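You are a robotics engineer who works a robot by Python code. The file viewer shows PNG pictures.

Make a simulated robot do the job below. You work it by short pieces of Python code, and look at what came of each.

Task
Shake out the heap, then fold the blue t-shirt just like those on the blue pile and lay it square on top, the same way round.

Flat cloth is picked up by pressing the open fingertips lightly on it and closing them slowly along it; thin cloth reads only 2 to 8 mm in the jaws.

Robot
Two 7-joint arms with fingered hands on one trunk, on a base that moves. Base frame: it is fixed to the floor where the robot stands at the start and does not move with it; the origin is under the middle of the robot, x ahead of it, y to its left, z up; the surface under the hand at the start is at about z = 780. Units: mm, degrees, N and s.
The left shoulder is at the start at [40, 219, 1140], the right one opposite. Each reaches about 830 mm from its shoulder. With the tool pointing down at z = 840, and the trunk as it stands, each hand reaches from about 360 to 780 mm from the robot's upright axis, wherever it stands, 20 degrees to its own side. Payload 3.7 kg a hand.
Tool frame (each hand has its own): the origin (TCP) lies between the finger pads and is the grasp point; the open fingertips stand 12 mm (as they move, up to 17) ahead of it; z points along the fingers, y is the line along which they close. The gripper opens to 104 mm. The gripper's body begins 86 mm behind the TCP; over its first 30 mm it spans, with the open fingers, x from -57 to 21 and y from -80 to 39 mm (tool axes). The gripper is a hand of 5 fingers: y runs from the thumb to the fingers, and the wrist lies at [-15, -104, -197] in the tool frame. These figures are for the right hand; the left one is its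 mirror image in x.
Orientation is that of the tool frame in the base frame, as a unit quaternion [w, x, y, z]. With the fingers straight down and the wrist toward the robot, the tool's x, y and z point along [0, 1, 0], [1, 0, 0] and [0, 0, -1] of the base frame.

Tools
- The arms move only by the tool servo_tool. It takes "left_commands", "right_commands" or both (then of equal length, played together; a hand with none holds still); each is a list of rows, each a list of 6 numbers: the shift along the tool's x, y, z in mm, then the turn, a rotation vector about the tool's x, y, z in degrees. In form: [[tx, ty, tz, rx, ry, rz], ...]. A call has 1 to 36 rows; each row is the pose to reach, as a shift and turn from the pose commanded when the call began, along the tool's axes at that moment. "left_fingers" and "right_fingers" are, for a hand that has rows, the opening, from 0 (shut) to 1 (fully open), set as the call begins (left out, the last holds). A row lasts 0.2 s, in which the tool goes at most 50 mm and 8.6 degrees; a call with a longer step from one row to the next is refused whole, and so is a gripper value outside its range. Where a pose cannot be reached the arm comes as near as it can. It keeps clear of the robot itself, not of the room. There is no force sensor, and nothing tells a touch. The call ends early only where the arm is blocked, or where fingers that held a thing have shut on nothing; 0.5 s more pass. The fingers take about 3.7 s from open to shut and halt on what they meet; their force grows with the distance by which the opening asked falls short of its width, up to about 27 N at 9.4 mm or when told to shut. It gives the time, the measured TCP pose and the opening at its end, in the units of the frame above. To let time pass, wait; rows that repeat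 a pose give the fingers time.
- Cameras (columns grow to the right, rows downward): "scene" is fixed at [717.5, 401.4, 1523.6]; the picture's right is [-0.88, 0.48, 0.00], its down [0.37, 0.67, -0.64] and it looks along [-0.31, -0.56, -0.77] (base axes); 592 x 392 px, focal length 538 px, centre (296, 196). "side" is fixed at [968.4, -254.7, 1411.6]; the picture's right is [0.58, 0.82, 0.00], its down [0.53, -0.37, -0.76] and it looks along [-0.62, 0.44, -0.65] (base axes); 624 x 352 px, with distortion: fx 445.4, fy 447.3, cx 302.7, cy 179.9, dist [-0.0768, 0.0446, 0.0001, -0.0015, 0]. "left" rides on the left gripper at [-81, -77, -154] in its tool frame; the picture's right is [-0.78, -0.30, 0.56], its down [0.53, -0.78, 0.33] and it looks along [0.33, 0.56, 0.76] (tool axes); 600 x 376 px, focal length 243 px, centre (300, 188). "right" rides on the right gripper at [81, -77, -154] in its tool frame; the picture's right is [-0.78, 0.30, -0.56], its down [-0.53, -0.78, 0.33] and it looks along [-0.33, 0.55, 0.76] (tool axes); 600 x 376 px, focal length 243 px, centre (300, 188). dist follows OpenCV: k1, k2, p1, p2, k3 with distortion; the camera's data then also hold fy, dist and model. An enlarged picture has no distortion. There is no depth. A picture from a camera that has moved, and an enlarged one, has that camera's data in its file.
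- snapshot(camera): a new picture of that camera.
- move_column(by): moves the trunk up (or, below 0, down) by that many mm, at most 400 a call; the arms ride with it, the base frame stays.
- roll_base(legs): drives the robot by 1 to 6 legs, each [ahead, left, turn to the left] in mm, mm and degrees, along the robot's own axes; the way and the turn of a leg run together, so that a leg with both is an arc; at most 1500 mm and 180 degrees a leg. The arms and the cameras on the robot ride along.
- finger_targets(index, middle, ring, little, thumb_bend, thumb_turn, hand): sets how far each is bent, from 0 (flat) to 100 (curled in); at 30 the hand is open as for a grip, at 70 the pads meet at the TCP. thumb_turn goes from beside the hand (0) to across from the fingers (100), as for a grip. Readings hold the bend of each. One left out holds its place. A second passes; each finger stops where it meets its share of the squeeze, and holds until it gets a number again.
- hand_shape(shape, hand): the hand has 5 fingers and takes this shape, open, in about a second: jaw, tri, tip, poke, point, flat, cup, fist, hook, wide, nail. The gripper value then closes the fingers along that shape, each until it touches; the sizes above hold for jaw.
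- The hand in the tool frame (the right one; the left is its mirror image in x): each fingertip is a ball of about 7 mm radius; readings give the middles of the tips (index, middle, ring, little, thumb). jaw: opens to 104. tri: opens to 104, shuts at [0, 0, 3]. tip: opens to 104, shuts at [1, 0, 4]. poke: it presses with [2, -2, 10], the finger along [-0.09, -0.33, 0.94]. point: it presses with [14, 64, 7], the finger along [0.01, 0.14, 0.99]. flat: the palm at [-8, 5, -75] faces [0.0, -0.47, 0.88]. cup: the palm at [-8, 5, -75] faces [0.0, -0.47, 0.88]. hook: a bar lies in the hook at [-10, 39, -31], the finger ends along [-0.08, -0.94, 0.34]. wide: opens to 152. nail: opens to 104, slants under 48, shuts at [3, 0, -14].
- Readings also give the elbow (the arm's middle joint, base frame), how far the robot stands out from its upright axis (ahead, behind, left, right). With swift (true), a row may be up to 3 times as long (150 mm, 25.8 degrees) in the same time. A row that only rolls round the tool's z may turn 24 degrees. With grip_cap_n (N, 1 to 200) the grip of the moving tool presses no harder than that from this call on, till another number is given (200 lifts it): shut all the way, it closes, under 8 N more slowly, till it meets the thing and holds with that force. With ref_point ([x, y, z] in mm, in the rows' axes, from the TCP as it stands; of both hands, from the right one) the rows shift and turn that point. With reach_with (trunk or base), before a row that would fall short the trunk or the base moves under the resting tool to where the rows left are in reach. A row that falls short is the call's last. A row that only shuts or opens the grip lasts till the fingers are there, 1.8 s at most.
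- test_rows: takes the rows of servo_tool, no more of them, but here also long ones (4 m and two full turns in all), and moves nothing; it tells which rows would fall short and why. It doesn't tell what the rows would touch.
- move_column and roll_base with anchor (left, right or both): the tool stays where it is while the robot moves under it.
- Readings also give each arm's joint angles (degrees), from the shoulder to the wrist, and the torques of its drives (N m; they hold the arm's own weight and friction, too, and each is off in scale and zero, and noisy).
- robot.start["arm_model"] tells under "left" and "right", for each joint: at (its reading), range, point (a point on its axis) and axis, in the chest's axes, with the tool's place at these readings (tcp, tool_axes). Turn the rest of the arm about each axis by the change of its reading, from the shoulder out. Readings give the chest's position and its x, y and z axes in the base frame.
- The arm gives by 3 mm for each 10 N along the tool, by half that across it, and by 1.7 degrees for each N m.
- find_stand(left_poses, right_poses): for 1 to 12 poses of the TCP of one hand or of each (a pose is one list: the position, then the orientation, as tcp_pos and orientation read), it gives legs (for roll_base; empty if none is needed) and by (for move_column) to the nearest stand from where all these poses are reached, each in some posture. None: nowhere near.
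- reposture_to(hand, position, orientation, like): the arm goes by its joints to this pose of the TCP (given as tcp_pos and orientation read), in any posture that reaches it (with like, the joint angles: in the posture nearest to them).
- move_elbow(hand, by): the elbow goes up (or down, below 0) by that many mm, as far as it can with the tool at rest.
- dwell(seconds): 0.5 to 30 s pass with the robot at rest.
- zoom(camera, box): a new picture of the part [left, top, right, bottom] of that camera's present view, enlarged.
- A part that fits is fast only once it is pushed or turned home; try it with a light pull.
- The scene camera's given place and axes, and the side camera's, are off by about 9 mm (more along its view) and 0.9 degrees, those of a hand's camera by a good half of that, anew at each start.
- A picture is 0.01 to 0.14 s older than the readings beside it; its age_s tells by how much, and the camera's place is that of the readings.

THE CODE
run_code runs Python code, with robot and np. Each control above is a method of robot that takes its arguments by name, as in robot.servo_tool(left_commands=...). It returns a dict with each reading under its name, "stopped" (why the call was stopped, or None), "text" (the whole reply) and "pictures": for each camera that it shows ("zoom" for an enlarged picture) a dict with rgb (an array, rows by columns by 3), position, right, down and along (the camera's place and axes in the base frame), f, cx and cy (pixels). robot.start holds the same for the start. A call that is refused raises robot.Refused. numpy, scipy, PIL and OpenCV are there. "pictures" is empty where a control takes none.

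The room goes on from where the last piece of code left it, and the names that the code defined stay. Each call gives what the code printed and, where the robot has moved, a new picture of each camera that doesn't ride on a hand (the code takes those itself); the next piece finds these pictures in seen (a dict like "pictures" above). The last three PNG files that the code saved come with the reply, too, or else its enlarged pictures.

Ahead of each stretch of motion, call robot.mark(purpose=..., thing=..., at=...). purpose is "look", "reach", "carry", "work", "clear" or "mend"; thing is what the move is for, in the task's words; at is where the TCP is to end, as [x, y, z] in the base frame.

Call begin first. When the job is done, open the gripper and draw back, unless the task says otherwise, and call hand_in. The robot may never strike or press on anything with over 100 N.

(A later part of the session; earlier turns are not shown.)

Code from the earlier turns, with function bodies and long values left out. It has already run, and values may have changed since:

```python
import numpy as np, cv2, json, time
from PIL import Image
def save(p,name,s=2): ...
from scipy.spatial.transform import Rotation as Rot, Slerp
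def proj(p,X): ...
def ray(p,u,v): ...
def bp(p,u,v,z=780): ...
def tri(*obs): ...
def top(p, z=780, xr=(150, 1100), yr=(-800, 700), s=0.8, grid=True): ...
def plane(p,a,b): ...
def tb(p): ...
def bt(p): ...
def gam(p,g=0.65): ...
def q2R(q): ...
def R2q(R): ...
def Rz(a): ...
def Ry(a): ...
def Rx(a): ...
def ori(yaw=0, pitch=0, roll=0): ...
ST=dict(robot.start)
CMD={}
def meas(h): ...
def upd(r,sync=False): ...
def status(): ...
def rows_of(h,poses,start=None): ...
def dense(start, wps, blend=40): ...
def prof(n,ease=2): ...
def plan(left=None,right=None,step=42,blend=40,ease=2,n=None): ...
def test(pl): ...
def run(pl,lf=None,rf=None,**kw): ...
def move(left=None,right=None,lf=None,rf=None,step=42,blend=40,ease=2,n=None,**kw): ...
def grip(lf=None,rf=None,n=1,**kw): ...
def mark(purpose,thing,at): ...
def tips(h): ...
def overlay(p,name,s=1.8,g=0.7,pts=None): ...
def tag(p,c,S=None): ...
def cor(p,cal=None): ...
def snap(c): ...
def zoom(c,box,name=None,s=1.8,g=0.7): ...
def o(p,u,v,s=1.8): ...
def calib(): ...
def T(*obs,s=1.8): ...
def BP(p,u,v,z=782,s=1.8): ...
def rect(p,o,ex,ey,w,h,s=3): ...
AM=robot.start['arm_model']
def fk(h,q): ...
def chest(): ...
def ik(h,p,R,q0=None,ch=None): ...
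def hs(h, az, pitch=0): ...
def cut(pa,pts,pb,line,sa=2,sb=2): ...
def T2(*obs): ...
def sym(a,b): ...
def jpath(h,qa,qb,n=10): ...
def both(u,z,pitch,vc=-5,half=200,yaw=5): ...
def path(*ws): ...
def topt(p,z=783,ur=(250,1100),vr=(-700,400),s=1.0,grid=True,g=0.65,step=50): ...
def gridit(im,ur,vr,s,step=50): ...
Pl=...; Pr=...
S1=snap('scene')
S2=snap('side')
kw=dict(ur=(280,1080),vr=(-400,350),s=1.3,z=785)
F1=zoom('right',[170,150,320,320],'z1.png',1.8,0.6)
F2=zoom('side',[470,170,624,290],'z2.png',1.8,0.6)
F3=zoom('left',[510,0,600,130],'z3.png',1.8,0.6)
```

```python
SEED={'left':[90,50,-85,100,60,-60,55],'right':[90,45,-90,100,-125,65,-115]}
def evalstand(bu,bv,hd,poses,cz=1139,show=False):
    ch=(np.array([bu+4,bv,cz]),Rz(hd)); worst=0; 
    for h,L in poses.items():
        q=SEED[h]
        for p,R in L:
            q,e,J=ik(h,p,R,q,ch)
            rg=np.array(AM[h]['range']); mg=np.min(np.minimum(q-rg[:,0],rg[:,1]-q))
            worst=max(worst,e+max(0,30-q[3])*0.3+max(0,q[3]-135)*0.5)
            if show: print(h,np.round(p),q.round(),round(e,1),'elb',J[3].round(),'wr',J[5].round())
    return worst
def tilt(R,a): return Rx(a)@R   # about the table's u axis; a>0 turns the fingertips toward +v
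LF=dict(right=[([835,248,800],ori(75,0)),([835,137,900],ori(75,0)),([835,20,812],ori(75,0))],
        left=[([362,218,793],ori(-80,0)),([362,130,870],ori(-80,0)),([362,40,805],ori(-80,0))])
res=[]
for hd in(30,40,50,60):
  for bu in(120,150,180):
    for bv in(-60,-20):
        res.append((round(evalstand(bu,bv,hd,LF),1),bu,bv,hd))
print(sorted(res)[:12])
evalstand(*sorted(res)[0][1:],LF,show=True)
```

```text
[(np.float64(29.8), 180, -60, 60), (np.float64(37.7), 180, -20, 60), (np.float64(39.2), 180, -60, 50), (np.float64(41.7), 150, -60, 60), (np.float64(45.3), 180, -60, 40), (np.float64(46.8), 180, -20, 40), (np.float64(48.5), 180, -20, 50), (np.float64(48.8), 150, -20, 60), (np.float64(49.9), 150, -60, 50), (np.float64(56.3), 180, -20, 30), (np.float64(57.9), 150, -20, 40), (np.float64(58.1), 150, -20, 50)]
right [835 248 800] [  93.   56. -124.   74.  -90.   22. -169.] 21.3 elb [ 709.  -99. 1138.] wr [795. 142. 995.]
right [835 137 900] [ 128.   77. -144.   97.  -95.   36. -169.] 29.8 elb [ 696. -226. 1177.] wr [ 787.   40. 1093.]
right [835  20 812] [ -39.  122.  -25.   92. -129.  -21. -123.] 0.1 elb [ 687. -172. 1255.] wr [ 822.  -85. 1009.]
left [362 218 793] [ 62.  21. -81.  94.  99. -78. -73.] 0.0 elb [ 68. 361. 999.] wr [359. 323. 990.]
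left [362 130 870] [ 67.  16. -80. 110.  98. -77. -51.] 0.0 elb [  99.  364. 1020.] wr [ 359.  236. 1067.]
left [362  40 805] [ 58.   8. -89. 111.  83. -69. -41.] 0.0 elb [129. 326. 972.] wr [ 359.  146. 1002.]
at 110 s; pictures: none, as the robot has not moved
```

```python
SEED['right']=[90,45,-90,100,55,-65,65]
res=[]
for hd in(30,40,50):
  for bu in(120,150,180):
    for bv in(-60,-20):
        res.append((round(evalstand(bu,bv,hd,LF),1),bu,bv,hd))
print(sorted(res)[:12])
evalstand(*sorted(res)[0][1:],LF,show=True)
print()
SEED['right']=[100,40,-100,95,-106,64,-122]
for yw in(30,45,60):
    L2=dict(right=[(p,ori(yw,0)) for p,R in LF['right']]); print(yw,evalstand(170,-40,45,L2,show=True))
```

```text
[(np.float64(0.0), 150, -20, 50), (np.float64(0.0), 180, -60, 50), (np.float64(0.0), 180, -20, 40), (np.float64(0.0), 180, -20, 50), (np.float64(0.1), 120, -20, 50), (np.float64(0.1), 150, -60, 50), (np.float64(0.2), 180, -60, 40), (np.float64(1.0), 150, -20, 40), (np.float64(7.7), 120, -60, 50), (np.float64(9.4), 180, -20, 30), (np.float64(16.4), 150, -60, 40), (np.float64(19.2), 120, -20, 40)]
right [835 248 800] [ 66.  43. -70.  51.  90. -47. -25.] 0.0 elb [ 647.  -87. 1046.] wr [822. 143. 997.]
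right [835 137 900] [ 69.  66. -67.  76.  93. -56. -20.] 0.0 elb [ 652. -207. 1094.] wr [ 822.   32. 1097.]
right [835  20 812] [ 53.  80. -70.  79. 111. -41. -40.] 0.0 elb [ 624. -282. 1100.] wr [ 822.  -85. 1009.]
left [362 218 793] [ 62.  26. -83. 102.  96. -69. -62.] 0.0 elb [  84.  427. 1004.] wr [359. 323. 990.]
left [362 130 870] [ 68.  18. -82. 114.  94. -70. -39.] 0.0 elb [ 134.  420. 1027.] wr [ 359.  236. 1067.]
left [362  40 805] [ 59.   7. -91. 112.  77. -64. -29.] 0.0 elb [172. 371. 979.] wr [ 359.  146. 1002.]

right [835 248 800] [  83.   31. -106.   60. -120.   47. -117.] 0.0 elb [ 657.  -76. 1098.] wr [752. 183. 997.]
right [835 137 900] [  95.   55. -105.   88. -119.   57. -120.] 0.0 elb [ 671. -205. 1151.] wr [ 752.   72. 1097.]
right [835  20 812] [  86.   72. -110.   97. -130.   43. -117.] 0.0 elb [ 648. -294. 1125.] wr [ 752.  -45. 1009.]
30 0.006557704059009336
right [835 248 800] [  82.   34. -104.   59. -111.   39. -140.] 0.0 elb [ 661.  -90. 1095.] wr [772. 163. 997.]
right [835 137 900] [  93.   58. -103.   86. -110.   49. -142.] 0.0 elb [ 670. -218. 1146.] wr [ 772.   52. 1097.]
right [835  20 812] [  85.   73. -108.   93. -116.   34. -144.] 0.0 elb [ 644. -303. 1123.] wr [ 772.  -65. 1009.]
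45 0.012564716986501887
right [835 248 800] [  82.   34. -107.   55.  -90.   32. -169.] 2.5 elb [ 662.  -92. 1099.] wr [793. 150. 997.]
right [835 137 900] [  95.   58. -106.   82.  -93.   43. -168.] 0.0 elb [ 669. -220. 1151.] wr [ 796.   39. 1097.]
right [835  20 812] [ 111.   67. -144.   90.  -91.   18. -169.] 9.2 elb [ 652. -279. 1172.] wr [ 785.  -74. 1008.]
60 9.184566636199182
at 110 s; pictures: none, as the robot has not moved
```

```python
mark('reach','blue t-shirt',[875,240,798])
r=robot.roll_base(legs=[[0,0,45]]); upd(r,True); status()
Wa=dict(left=(np.array([370,260,960.]),ori(-55,0)),right=(np.array([830,240,920.]),ori(48,0)))
Wb=dict(left=(np.array([362,222,830.]),ori(-88,0)),right=(np.array([873,241,850.]),ori(50,0)))
pl=plan(**path(Wa,Wb),blend=60); r=test(pl)
q=None
for p,R in pl['left']:
    q,e,J=ik('left',p,R,q)
print(q.round(),J[3].round(),J[5].round())
```

```text
left [ 437.8  509.8 1011.4] cmd [ 437.8  509.8 1011.4] z [ 0.01  0.   -1.  ] y [0.74 0.67 0.  ] w 46.8 j [105.0, 45.0, -98.0, 95.0, 73.0, -66.0, 50.0] elb [  54.  439. 1197.]
right [ 685.1  278.4 1010.4] cmd [ 685.1  278.4 1010.4] z [-0. -0. -1.] y [ 0.62  0.79 -0.  ] w 46.0 j [109.0, 37.0, -104.0, 94.0, -106.0, 65.0, -122.0] elb [ 672. -106. 1221.]
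t 112.0 base [182. -52.] 47.0 chest [ 186.  -49. 1138.] stopped None
20 rows: every row is in reach
left fingertips at the last pose, as now bent (base frame): [[287.0, 289.0, 825.0], [303.0, 294.0, 825.0], [319.0, 300.0, 828.0], [334.0, 303.0, 841.0], [272.0, 350.0, 826.0]]
right fingertips at the last pose, as now bent (base frame): [[771.0, 516.0, 846.0], [787.0, 509.0, 846.0], [803.0, 504.0, 850.0], [817.0, 499.0, 862.0], [753.0, 457.0, 847.0]]
[ 77.  36. -94. 107. 111. -67. -72.] [ 104.  434. 1075.] [ 373.  327. 1027.]
at 112 s; pictures: scene, side
```

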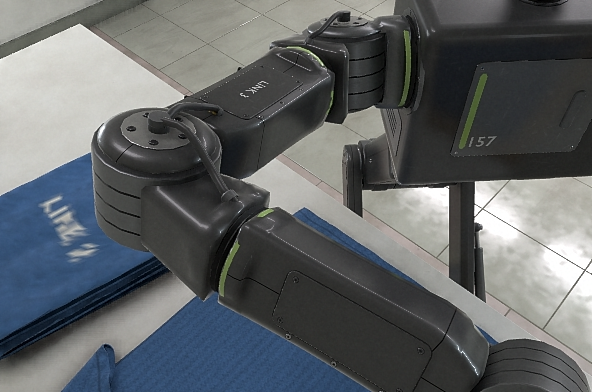

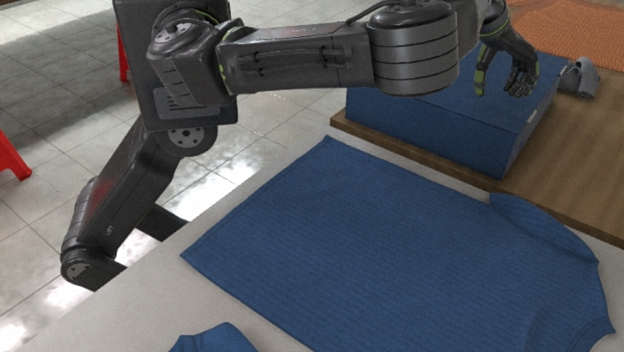

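```python
run(pl,lf=0.25,rf=0.36); status()
G1=zoom('left',[220,170,400,310],'z1.png',1.8,0.6)
G2=zoom('right',[190,150,390,320],'z2.png',1.8,0.6)
Pl=snap('left');Pr=snap('right')
a=topt(Pl,z=785,ur=(280,480),vr=(130,330),s=2.8,step=20);b=topt(Pr,z=800,ur=(760,960),vr=(140,340),s=2.8,step=20)
Image.fromarray(np.concatenate([a,b],1)).save('z3.png')
print([bt(t).round(1).tolist() for t in tips('left')]);print([bt(t).round(1).tolist() for t in tips('right')])
```

```text
left [363.1 223.3 828.8] cmd [362. 222. 830.] z [-0.  0. -1.] y [ 0.04 -1.   -0.  ] w 26.5 j [77.0, 36.0, -95.0, 107.0, 112.0, -67.0, -72.0] elb [ 103.  434. 1077.]
right [873.4 241.2 850.4] cmd [873. 241. 850.] z [-0.  0. -1.] y [ 0.64  0.77 -0.  ] w 37.0 j [87.0, 38.0, -104.0, 57.0, -98.0, 41.0, -156.0] elb [ 682. -102. 1120.]
t 117.0 base [182. -52.] 47.0 chest [ 187.  -50. 1138.] stopped None
[[359.0, 203.3, 824.7], [375.0, 204.1, 824.9], [392.2, 202.7, 828.3], [405.6, 202.5, 840.1], [362.9, 244.2, 825.8]]
[[886.0, 265.4, 846.4], [898.3, 252.9, 847.5], [910.9, 243.3, 849.8], [924.5, 235.6, 861.7], [857.3, 220.5, 847.0]]
at 117 s; pictures: scene, side, z1.png, z2.png, z3.png
```

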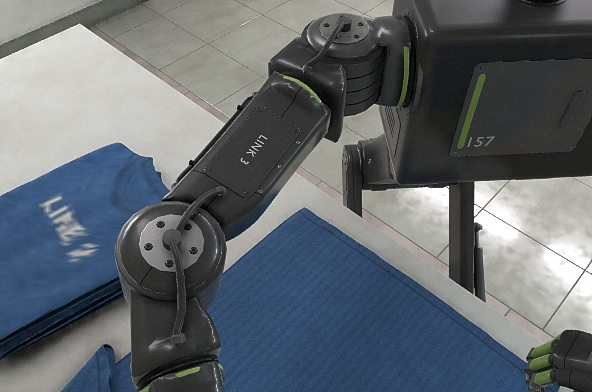

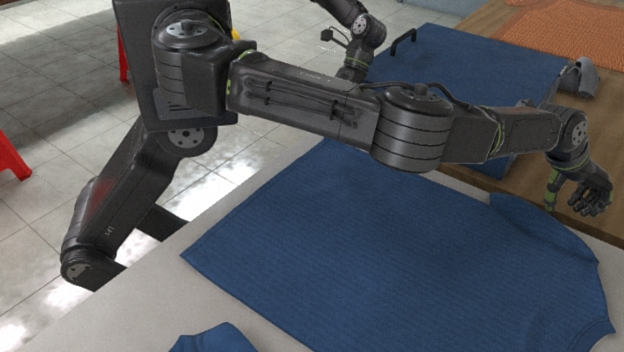

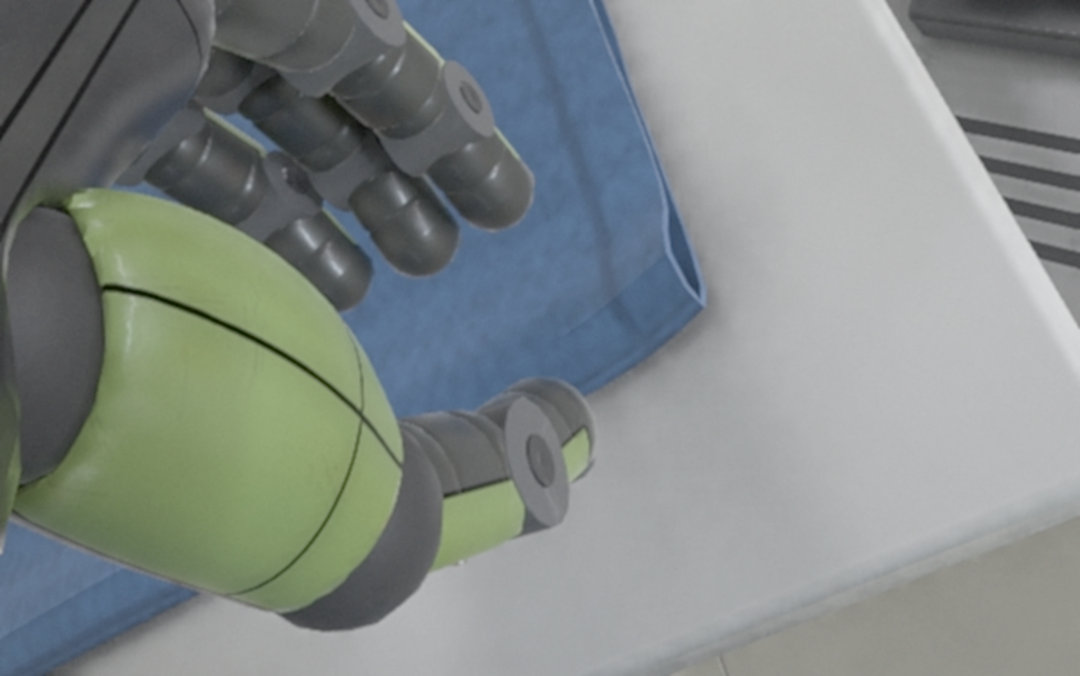

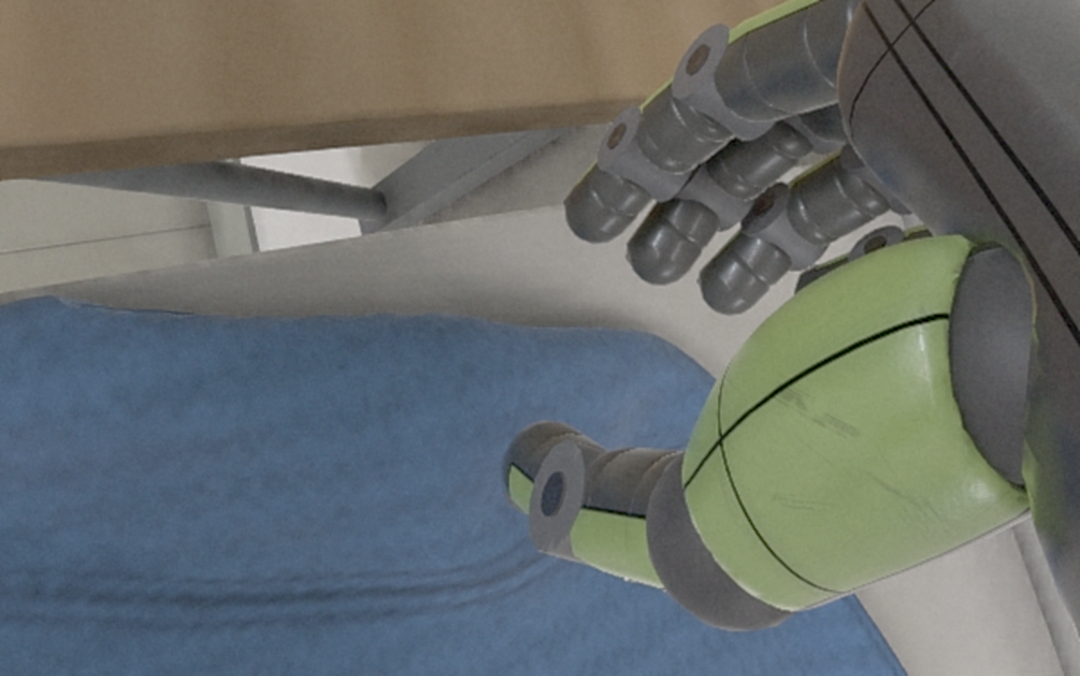

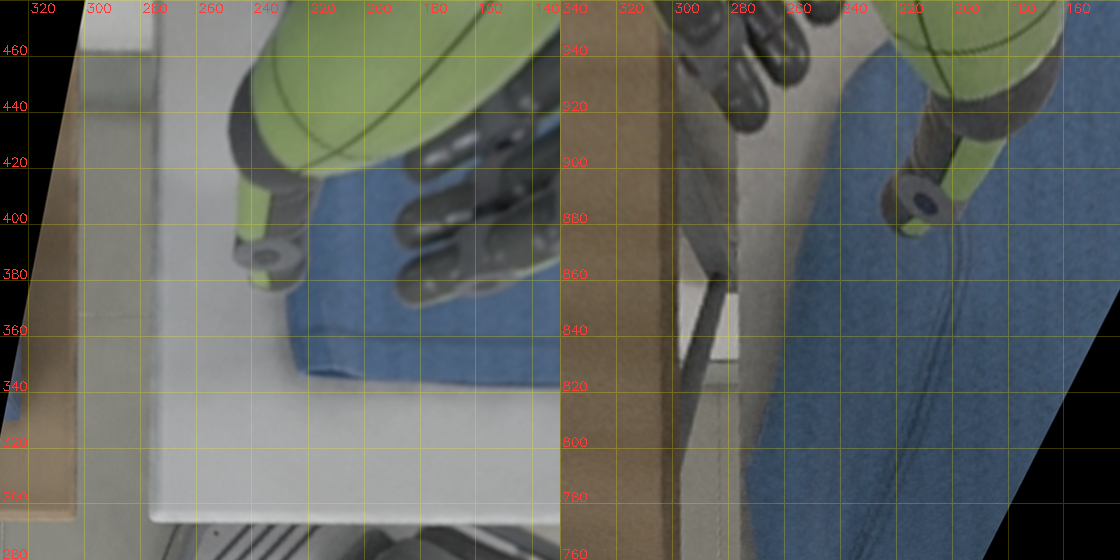

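```python
W=dict(left=(np.array([365,220,791.]),ori(-88,0)),right=(np.array([873,240,797.]),ori(50,0)))
move(**path(W),step=16); status()
G1=zoom('left',[220,170,400,310],'z1.png',1.8,0.6)
G2=zoom('right',[190,150,390,320],'z2.png',1.8,0.6)
G3=zoom('scene',[500,320,592,392],'z3.png',1.8,0.6)
```

```text
left [365.8 221.2 792.2] cmd [365. 220. 791.] z [-0. -0. -1.] y [ 0.03 -1.    0.  ] w 26.5 j [73.0, 35.0, -96.0, 104.0, 109.0, -65.0, -75.0] elb [ 109.  428. 1056.]
right [873.6 240.7 797. ] cmd [873. 240. 797.] z [-0.  0. -1.] y [ 0.64  0.77 -0.  ] w 37.0 j [81.0, 35.0, -104.0, 52.0, -98.0, 35.0, -158.0] elb [ 675.  -89. 1091.]
t 118.7 base [182. -52.] 47.0 chest [ 187.  -50. 1138.] stopped None
at 119 s; pictures: scene, side, z1.png, z2.png, z3.png
```

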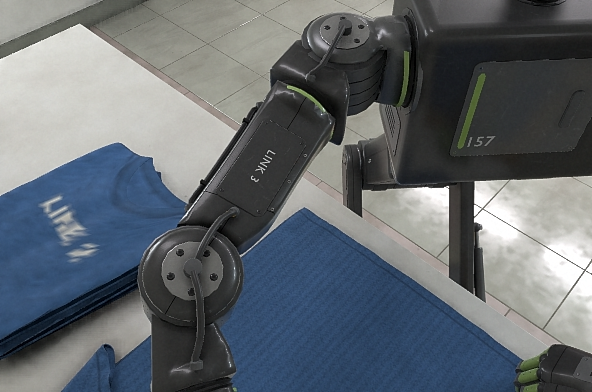

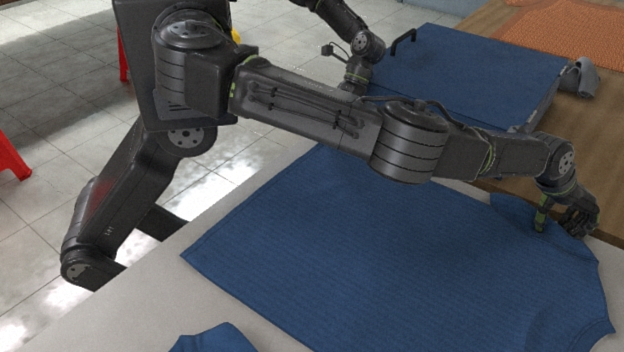

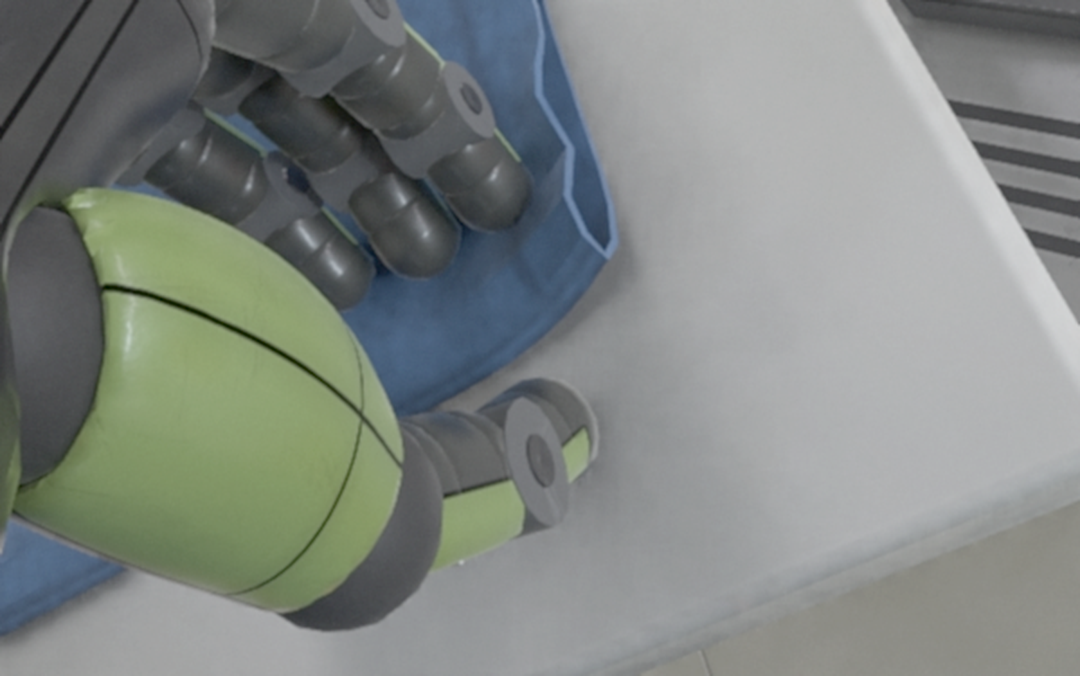

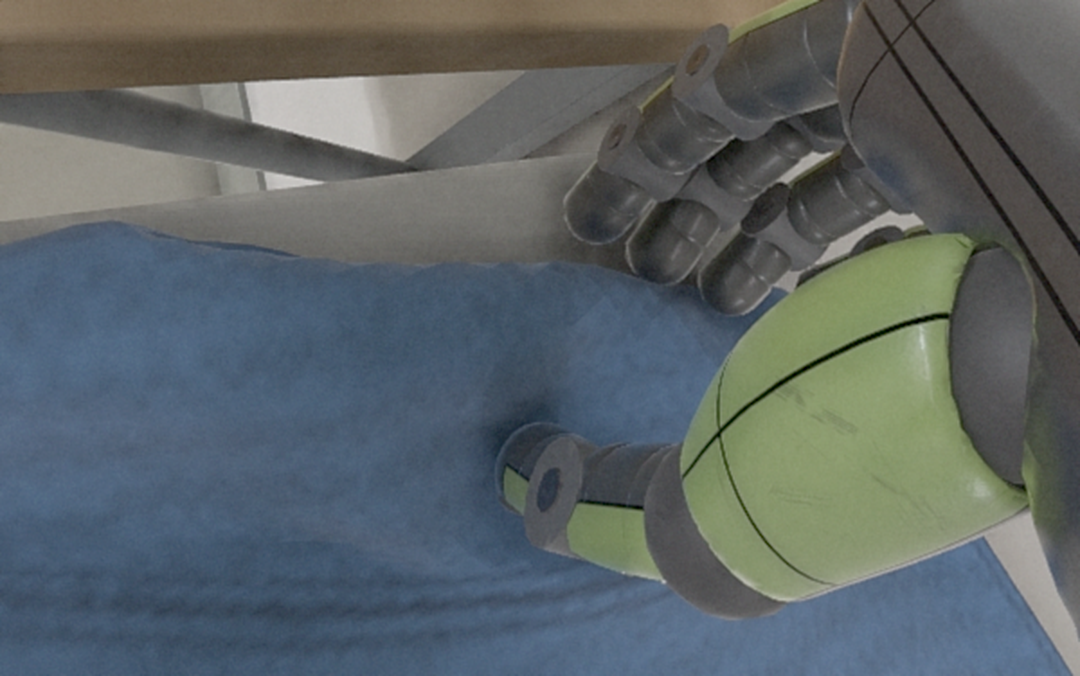

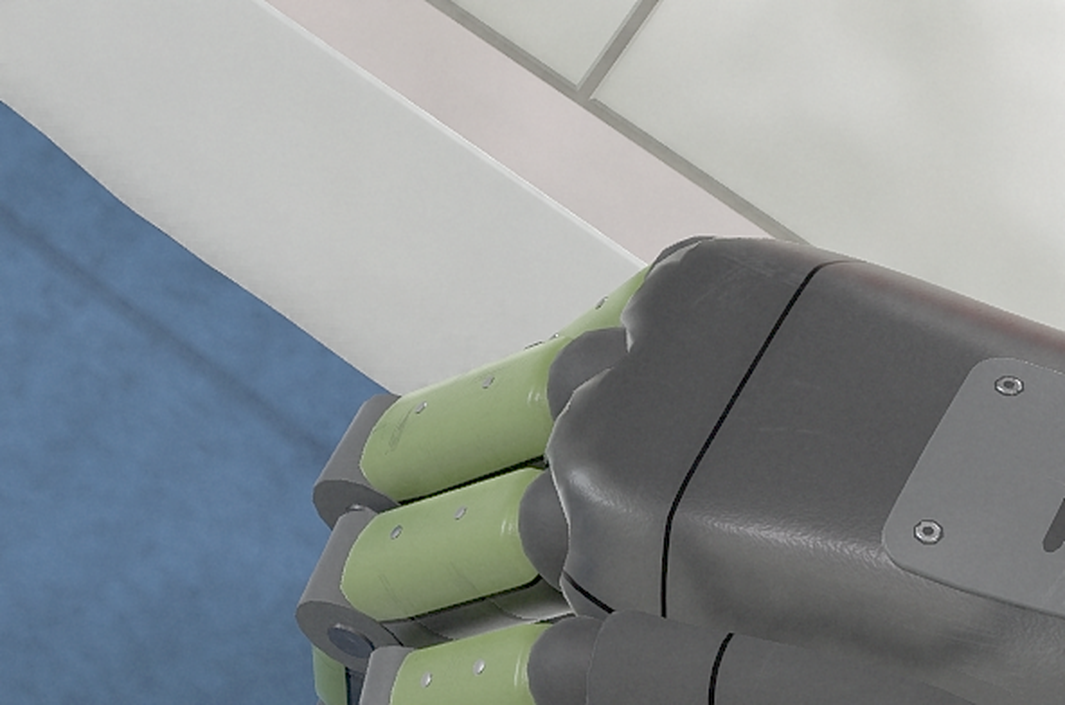

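```python
W=dict(left=(np.array([365,209,791.]),ori(-88,0)),right=(np.array([871,237,794.5]),ori(50,0)))
pl=plan(**path(W),n=6,ease=0)
for h in pl: pl[h]=pl[h]+[pl[h][-1]]*2
run(pl,lf=0,rf=0); status()
G1=zoom('left',[220,170,400,310],'z1.png',1.8,0.6)
G2=zoom('right',[190,150,390,320],'z2.png',1.8,0.6)
print(ST['left_fingertips'],ST['right_fingertips'])
```

```text
left [366.5 210.6 791.9] cmd [365. 209. 791.] z [-0.  0. -1.] y [ 0.04 -1.   -0.  ] w 0.0 j [73.0, 34.0, -97.0, 105.0, 108.0, -63.0, -73.0] elb [ 114.  427. 1057.]
right [871.3 238.2 796.5] cmd [871.  237.  794.5] z [-0.  0. -1.] y [ 0.64  0.77 -0.  ] w 0.0 j [81.0, 36.0, -104.0, 53.0, -99.0, 35.0, -156.0] elb [ 676.  -93. 1092.]
t 121.5 base [182. -52.] 47.0 chest [ 186.  -51. 1138.] stopped None
[[-6.9, 0.0, 3.0], [13.0, 0.4, 2.5], [27.5, -0.1, 0.3], [42.7, 0.6, -11.9], [2.0, 3.3, 0.7]] [[6.3, 5.4, 5.2], [-11.2, 4.2, 3.8], [-27.9, -0.2, -0.4], [-43.3, 1.6, -11.2], [-0.6, -11.5, 3.6]]
at 121 s; pictures: scene, side, z1.png, z2.png
```

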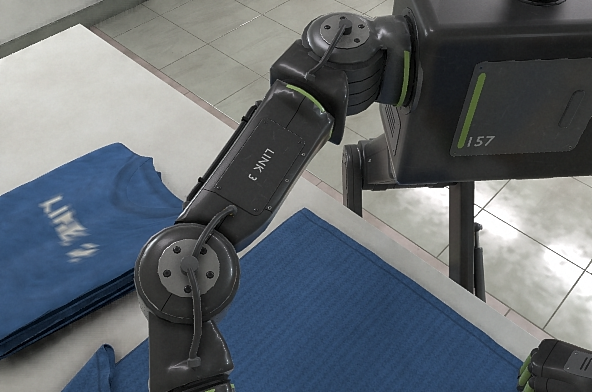

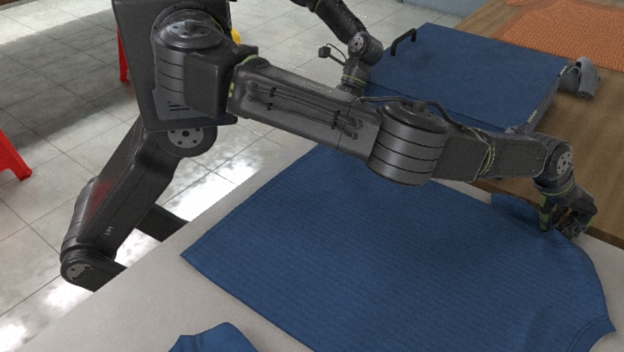

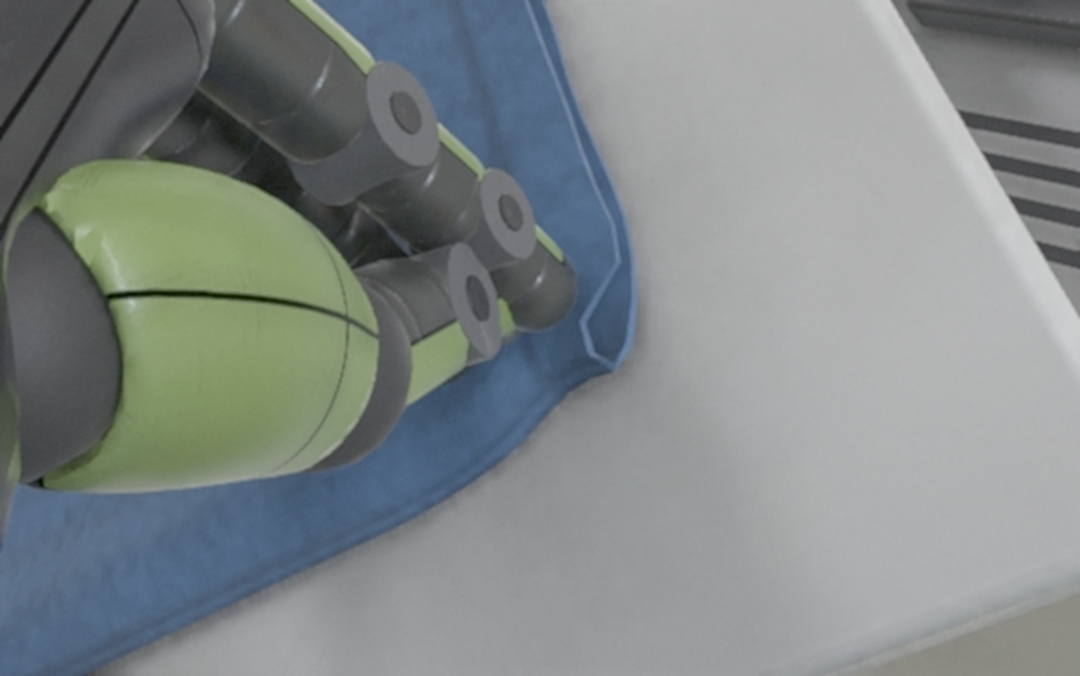

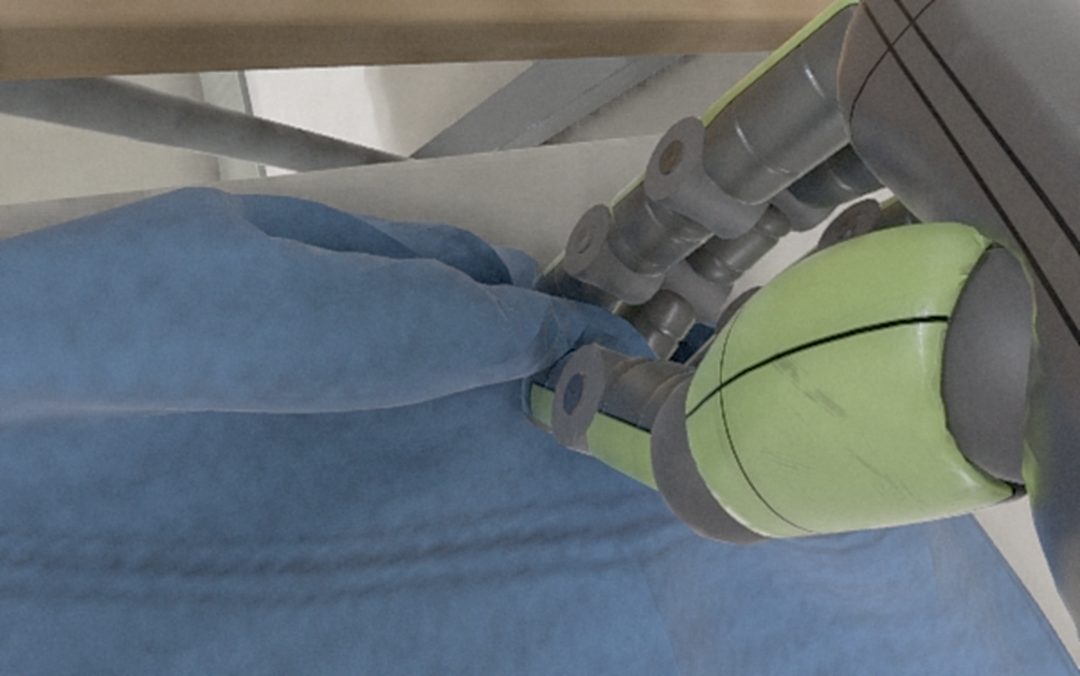

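```python
mark('work','blue t-shirt',[365,205,812])
move(left=[([365,206,812],ori(-88,0))],n=2); status()
G1=zoom('left',[220,170,400,310],'z1.png',1.8,0.6)
```

```text
left [365.9 207.7 811.2] cmd [365. 206. 812.] z [-0.  0. -1.] y [ 0.04 -1.   -0.  ] w 0.0 j [75.0, 34.0, -96.0, 107.0, 109.0, -64.0, -71.0] elb [ 113.  430. 1066.]
right [871.2 237.7 796.3] cmd [871.  237.  794.5] z [-0.  0. -1.] y [ 0.64  0.77 -0.  ] w 0.0 j [81.0, 36.0, -104.0, 53.0, -99.0, 35.0, -156.0] elb [ 677.  -94. 1092.]
t 122.4 base [182. -52.] 47.0 chest [ 187.  -50. 1138.] stopped None
at 123 s; pictures: scene, side, z1.png
```

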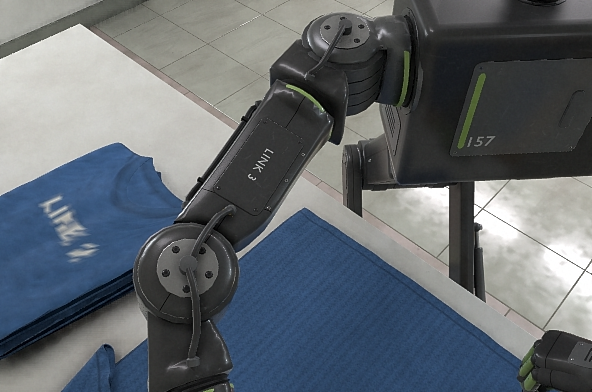

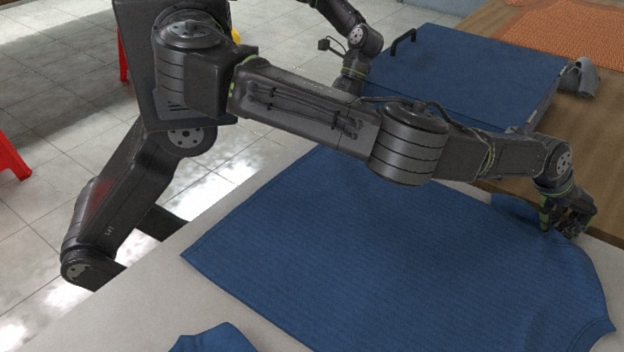

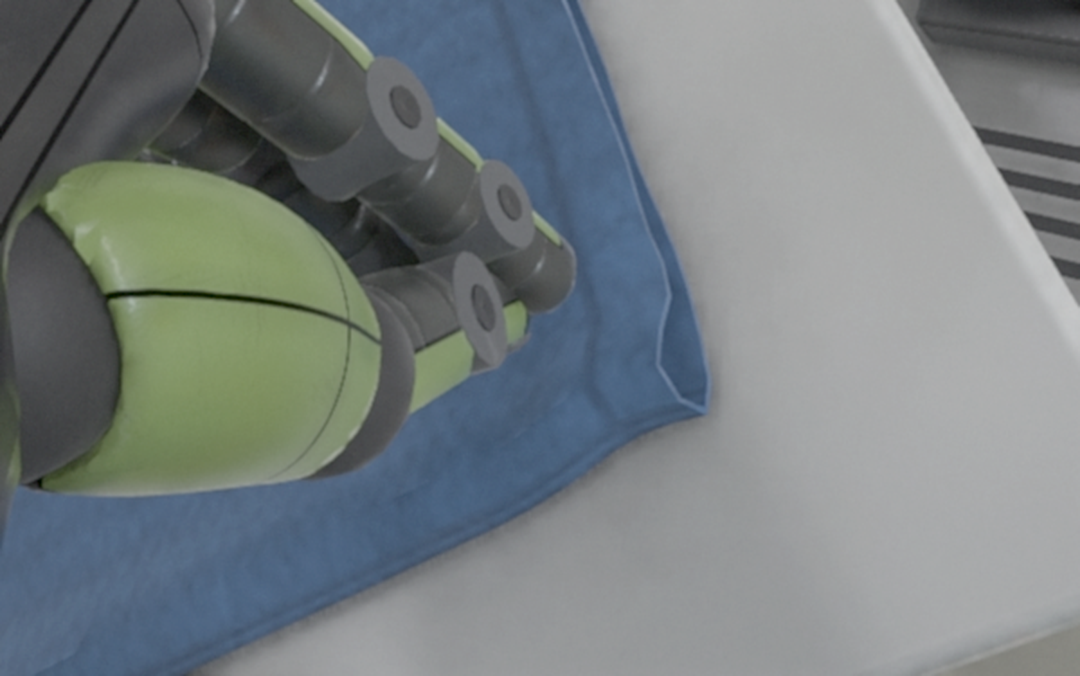

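```python
for uv in[(705,412),(600,462),(400,570),(600,60)]: print(BP(G1,*uv,786).round(1))
mark('mend','blue t-shirt',[368,202,789])
move(left=[([368,202,810],ori(-88,3))],lf=0.33,n=7,ease=0)
move(left=[([368,202,788.5],ori(-88,3))],n=3); status()
print(ST['left_fingertips'],[bt(t).round(1).tolist() for t in tips('left')])
G1=zoom('left',[220,170,400,310],'z1.png',1.8,0.6)
```

```text
[349.8 230.5 786. ]
[370.1 230.4 786. ]
[414. 232. 786.]
[343.6 164.1 786. ]
left [370.  203.8 791.9] cmd [368.  202.  788.5] z [ 0.   -0.04 -1.  ] y [ 0.04 -1.    0.04] w 36.0 j [71.0, 33.0, -96.0, 104.0, 109.0, -63.0, -75.0] elb [ 113.  425. 1049.]
right [871.1 237.2 796.3] cmd [871.  237.  794.5] z [-0.  0. -1.] y [ 0.64  0.77 -0.  ] w 0.0 j [81.0, 36.0, -104.0, 53.0, -99.0, 35.0, -156.0] elb [ 677.  -94. 1092.]
t 125.7 base [182. -52.] 47.0 chest [ 186.  -51. 1138.] stopped None
[[-6.6, 24.0, 4.6], [10.8, 23.7, 4.0], [28.0, 24.7, 0.0], [42.4, 26.7, -12.1], [-1.1, -25.1, 3.7]] [[364.3, 179.4, 788.3], [381.6, 180.4, 789.0], [398.9, 180.2, 793.0], [413.3, 179.3, 805.3], [368.0, 228.7, 787.1]]
at 126 s; pictures: scene, side, z1.png
```

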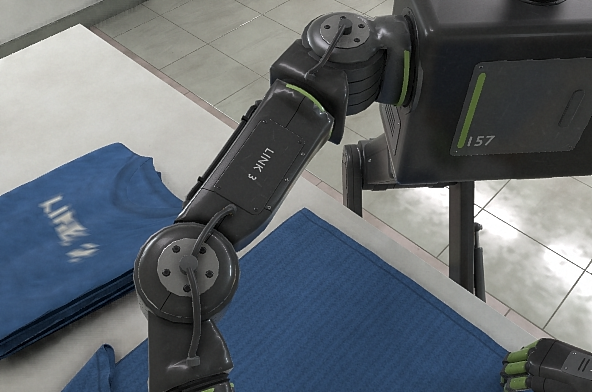

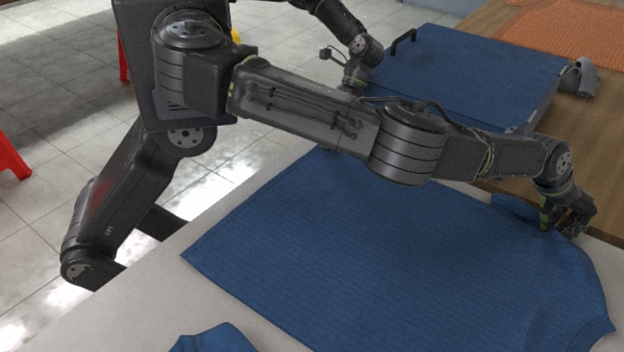

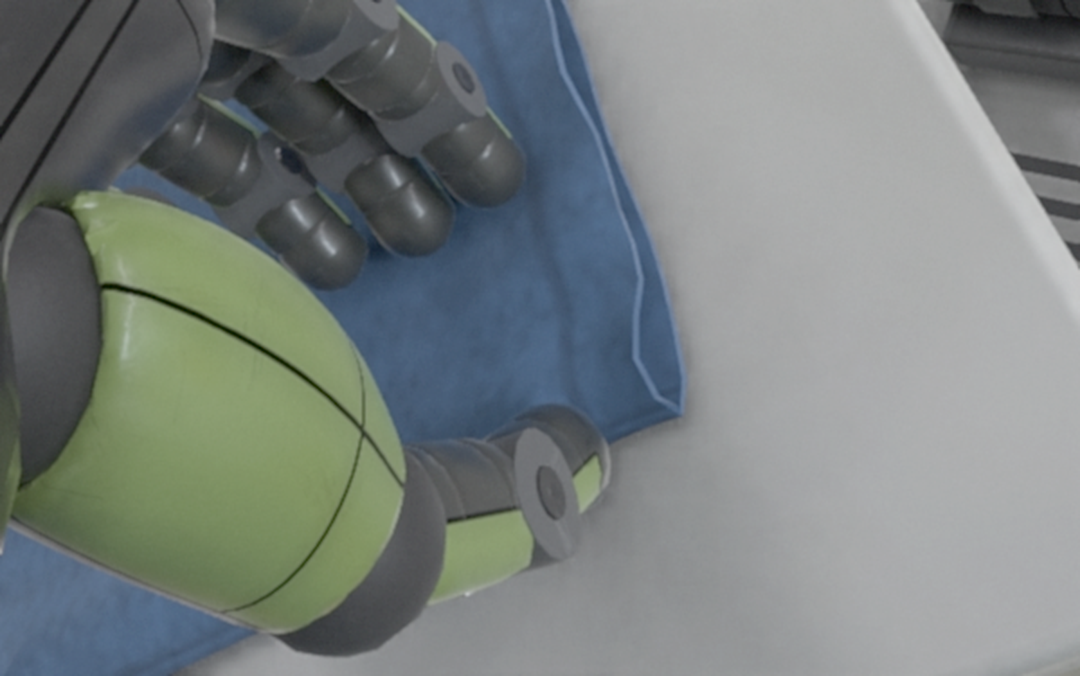

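```python
pl=plan(left=[([368,197,788.5],ori(-88,3))],n=7,ease=0); pl['left']+=[pl['left'][-1]]*2
run(pl,lf=0); status(); print(ST['left_fingertips'])
G1=zoom('left',[220,170,400,310],'z1.png',1.8,0.6)
```

```text
left [370.6 198.8 792.9] cmd [368.  197.  788.5] z [ 0.01 -0.05 -1.  ] y [ 0.04 -1.    0.05] w 0.0 j [72.0, 33.0, -96.0, 104.0, 110.0, -62.0, -75.0] elb [ 116.  426. 1052.]
right [871.2 237.2 796.2] cmd [871.  237.  794.5] z [-0.  0. -1.] y [ 0.64  0.77 -0.  ] w 0.0 j [81.0, 36.0, -104.0, 53.0, -99.0, 35.0, -156.0] elb [ 677.  -94. 1092.]
t 130.1 base [182. -52.] 47.0 chest [ 186.  -51. 1138.] stopped None
[[-7.2, 4.5, 4.4], [8.7, 2.6, 4.9], [28.6, -0.5, 0.6], [43.1, 0.9, -12.0], [-1.1, -11.3, 4.8]]
at 130 s; pictures: scene, side, z1.png
```

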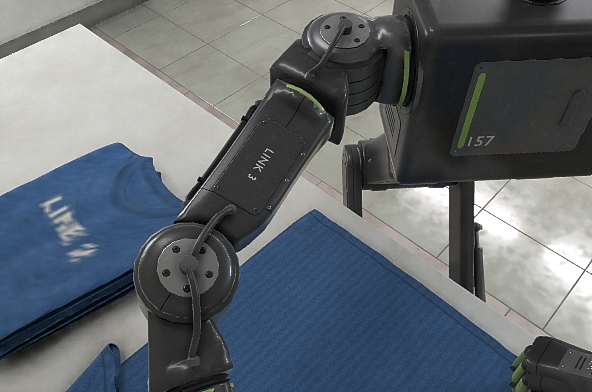

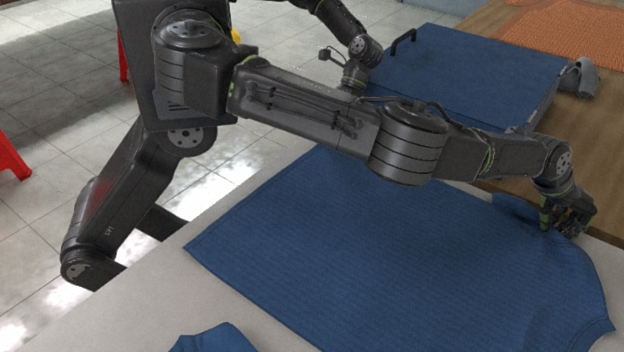

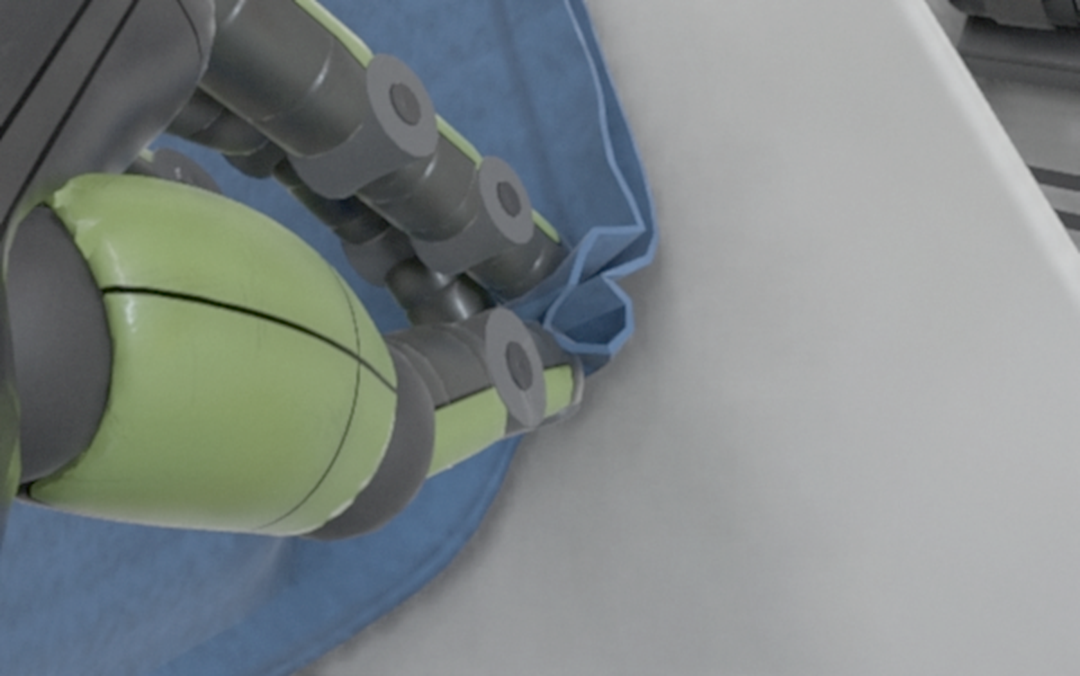

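```python
S1=snap('scene');S2=snap('side')
kw=dict(ur=(280,1080),vr=(-400,350),s=1.3,z=785)
Image.fromarray(topt(S2,**kw)).save('z1.png');Image.fromarray(topt(S1,**kw)).save('z2.png')
```

```text
at 130 s; pictures: z1.png, z2.png
```

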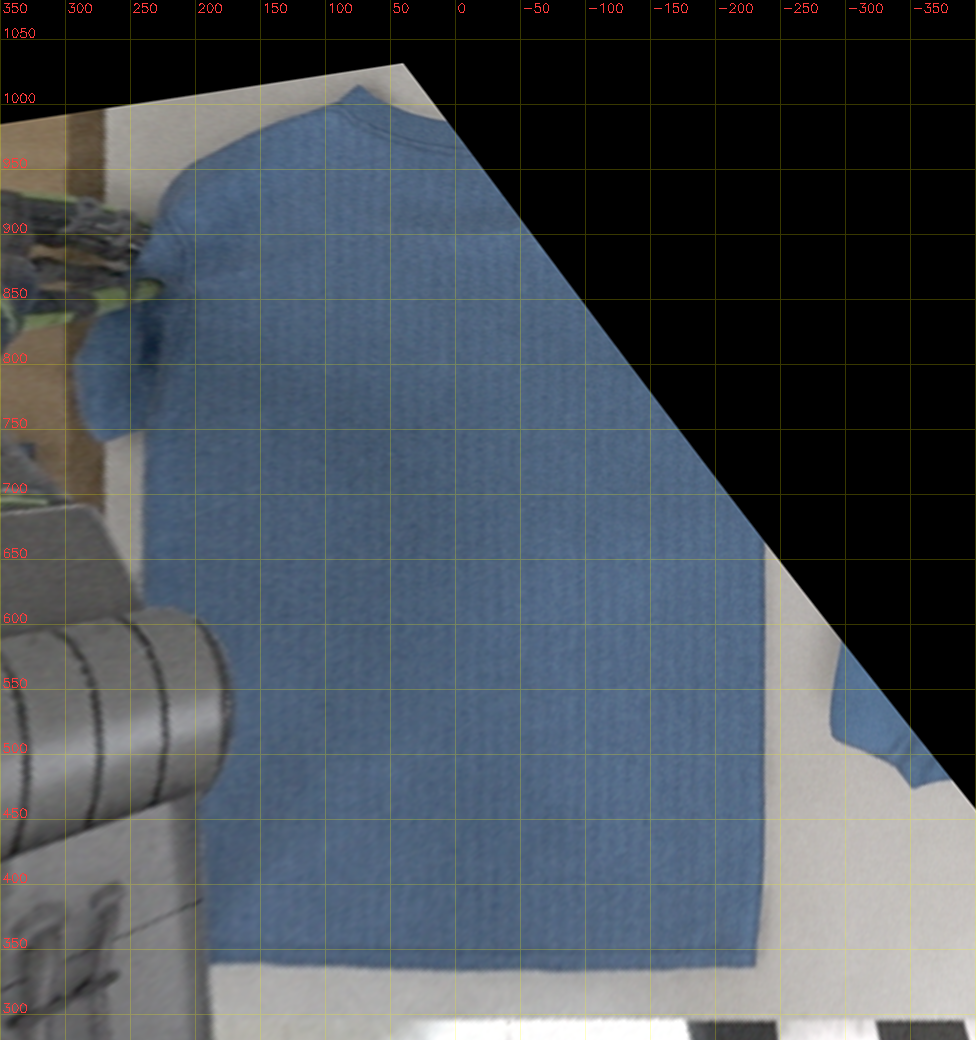

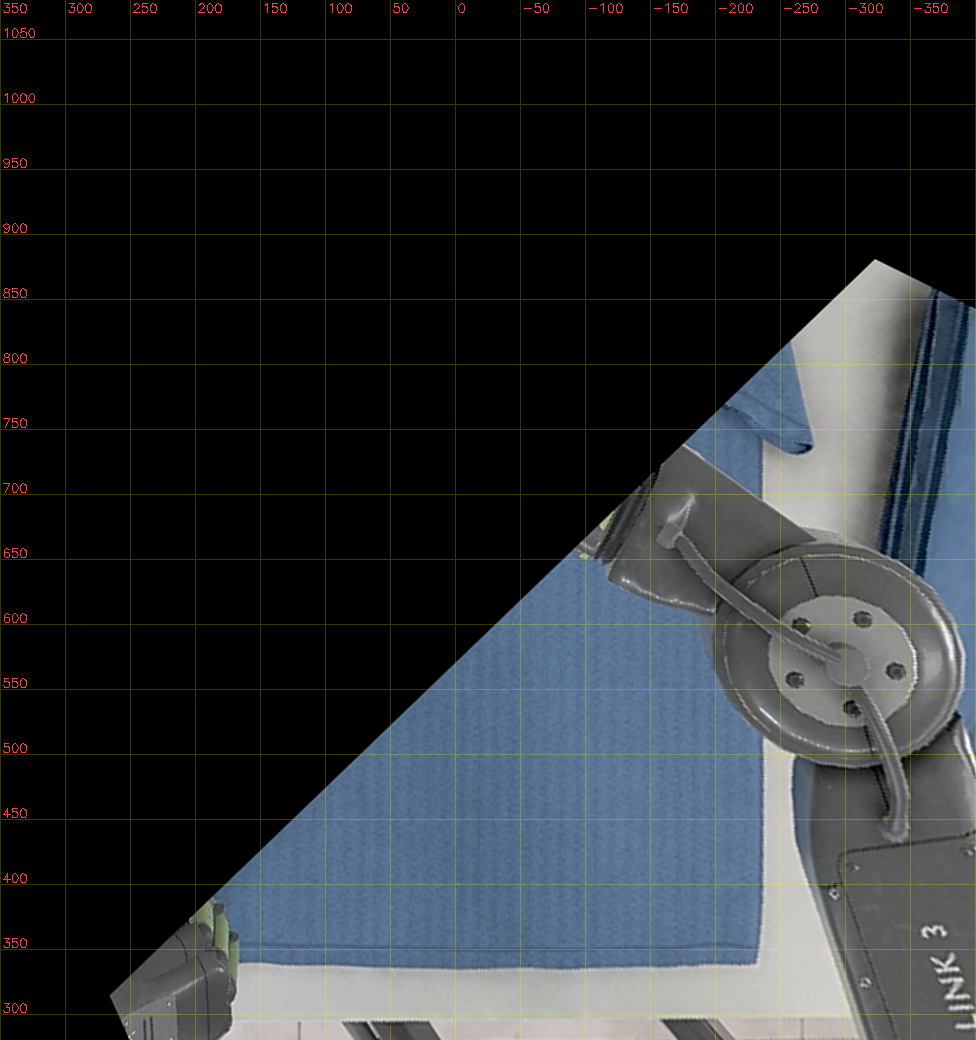

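```python
def arc(p0,p1,h,R0_,R1_,n=14):
    p0=np.array(p0,float);p1=np.array(p1,float); out=[]; rv=Rot.from_matrix(R0_.T@R1_).as_rotvec()
    for t in np.linspace(0,1,n+1)[1:]:
        f=(1-np.cos(np.pi*t))/2
        out.append((p0+(p1-p0)*f+[0,0,h*np.sin(np.pi*t)],R0_@Rot.from_rotvec(rv*f).as_matrix()))
    return out
pl=plan(left=arc(CMD['left'][0],[366,88,806],52,CMD['left'][1],ori(-88,-12)),right=arc(CMD['right'][0],[873,50,815],85,CMD['right'][1],ori(50,0)),blend=0,step=22)
r=test(pl)
if 'every row' in r['text']:
    mark('work','blue t-shirt',[873,50,815])
    run(pl); status(); time.sleep(0.7)
    Pl=snap('left');Pr=snap('right');S2=snap('side')
    save(gam(Pl,0.65),'z1.png',1.8);save(gam(Pr,0.65),'z2.png',1.8);Image.fromarray(topt(S2,**kw)).save('z3.png')
```

```text
15 rows: every row is in reach
left fingertips at the last pose, as now bent (base frame): [[320.0, 188.0, 800.0], [334.0, 194.0, 800.0], [352.0, 202.0, 805.0], [367.0, 204.0, 817.0], [320.0, 204.0, 804.0]]
right fingertips at the last pose, as now bent (base frame): [[816.0, 311.0, 810.0], [832.0, 303.0, 811.0], [846.0, 292.0, 815.0], [861.0, 287.0, 827.0], [816.0, 295.0, 812.0]]
left [367.6  89.4 805.5] cmd [366.  88. 806.] z [-0.01  0.21 -0.98] y [ 0.04 -0.98 -0.21] w 0.0 j [80.0, 14.0, -105.0, 118.0, 86.0, -58.0, -33.0] elb [ 218.  392. 1080.]
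right [873.6  49.7 815.3] cmd [873.  50. 815.] z [-0.  0. -1.] y [ 0.64  0.77 -0.  ] w 0.0 j [86.0, 69.0, -108.0, 84.0, -103.0, 33.0, -158.0] elb [ 674. -273. 1123.]
t 133.6 base [182. -52.] 47.0 chest [ 188.  -52. 1138.] stopped None
at 134 s; pictures: scene, side, z1.png, z2.png, z3.png
```

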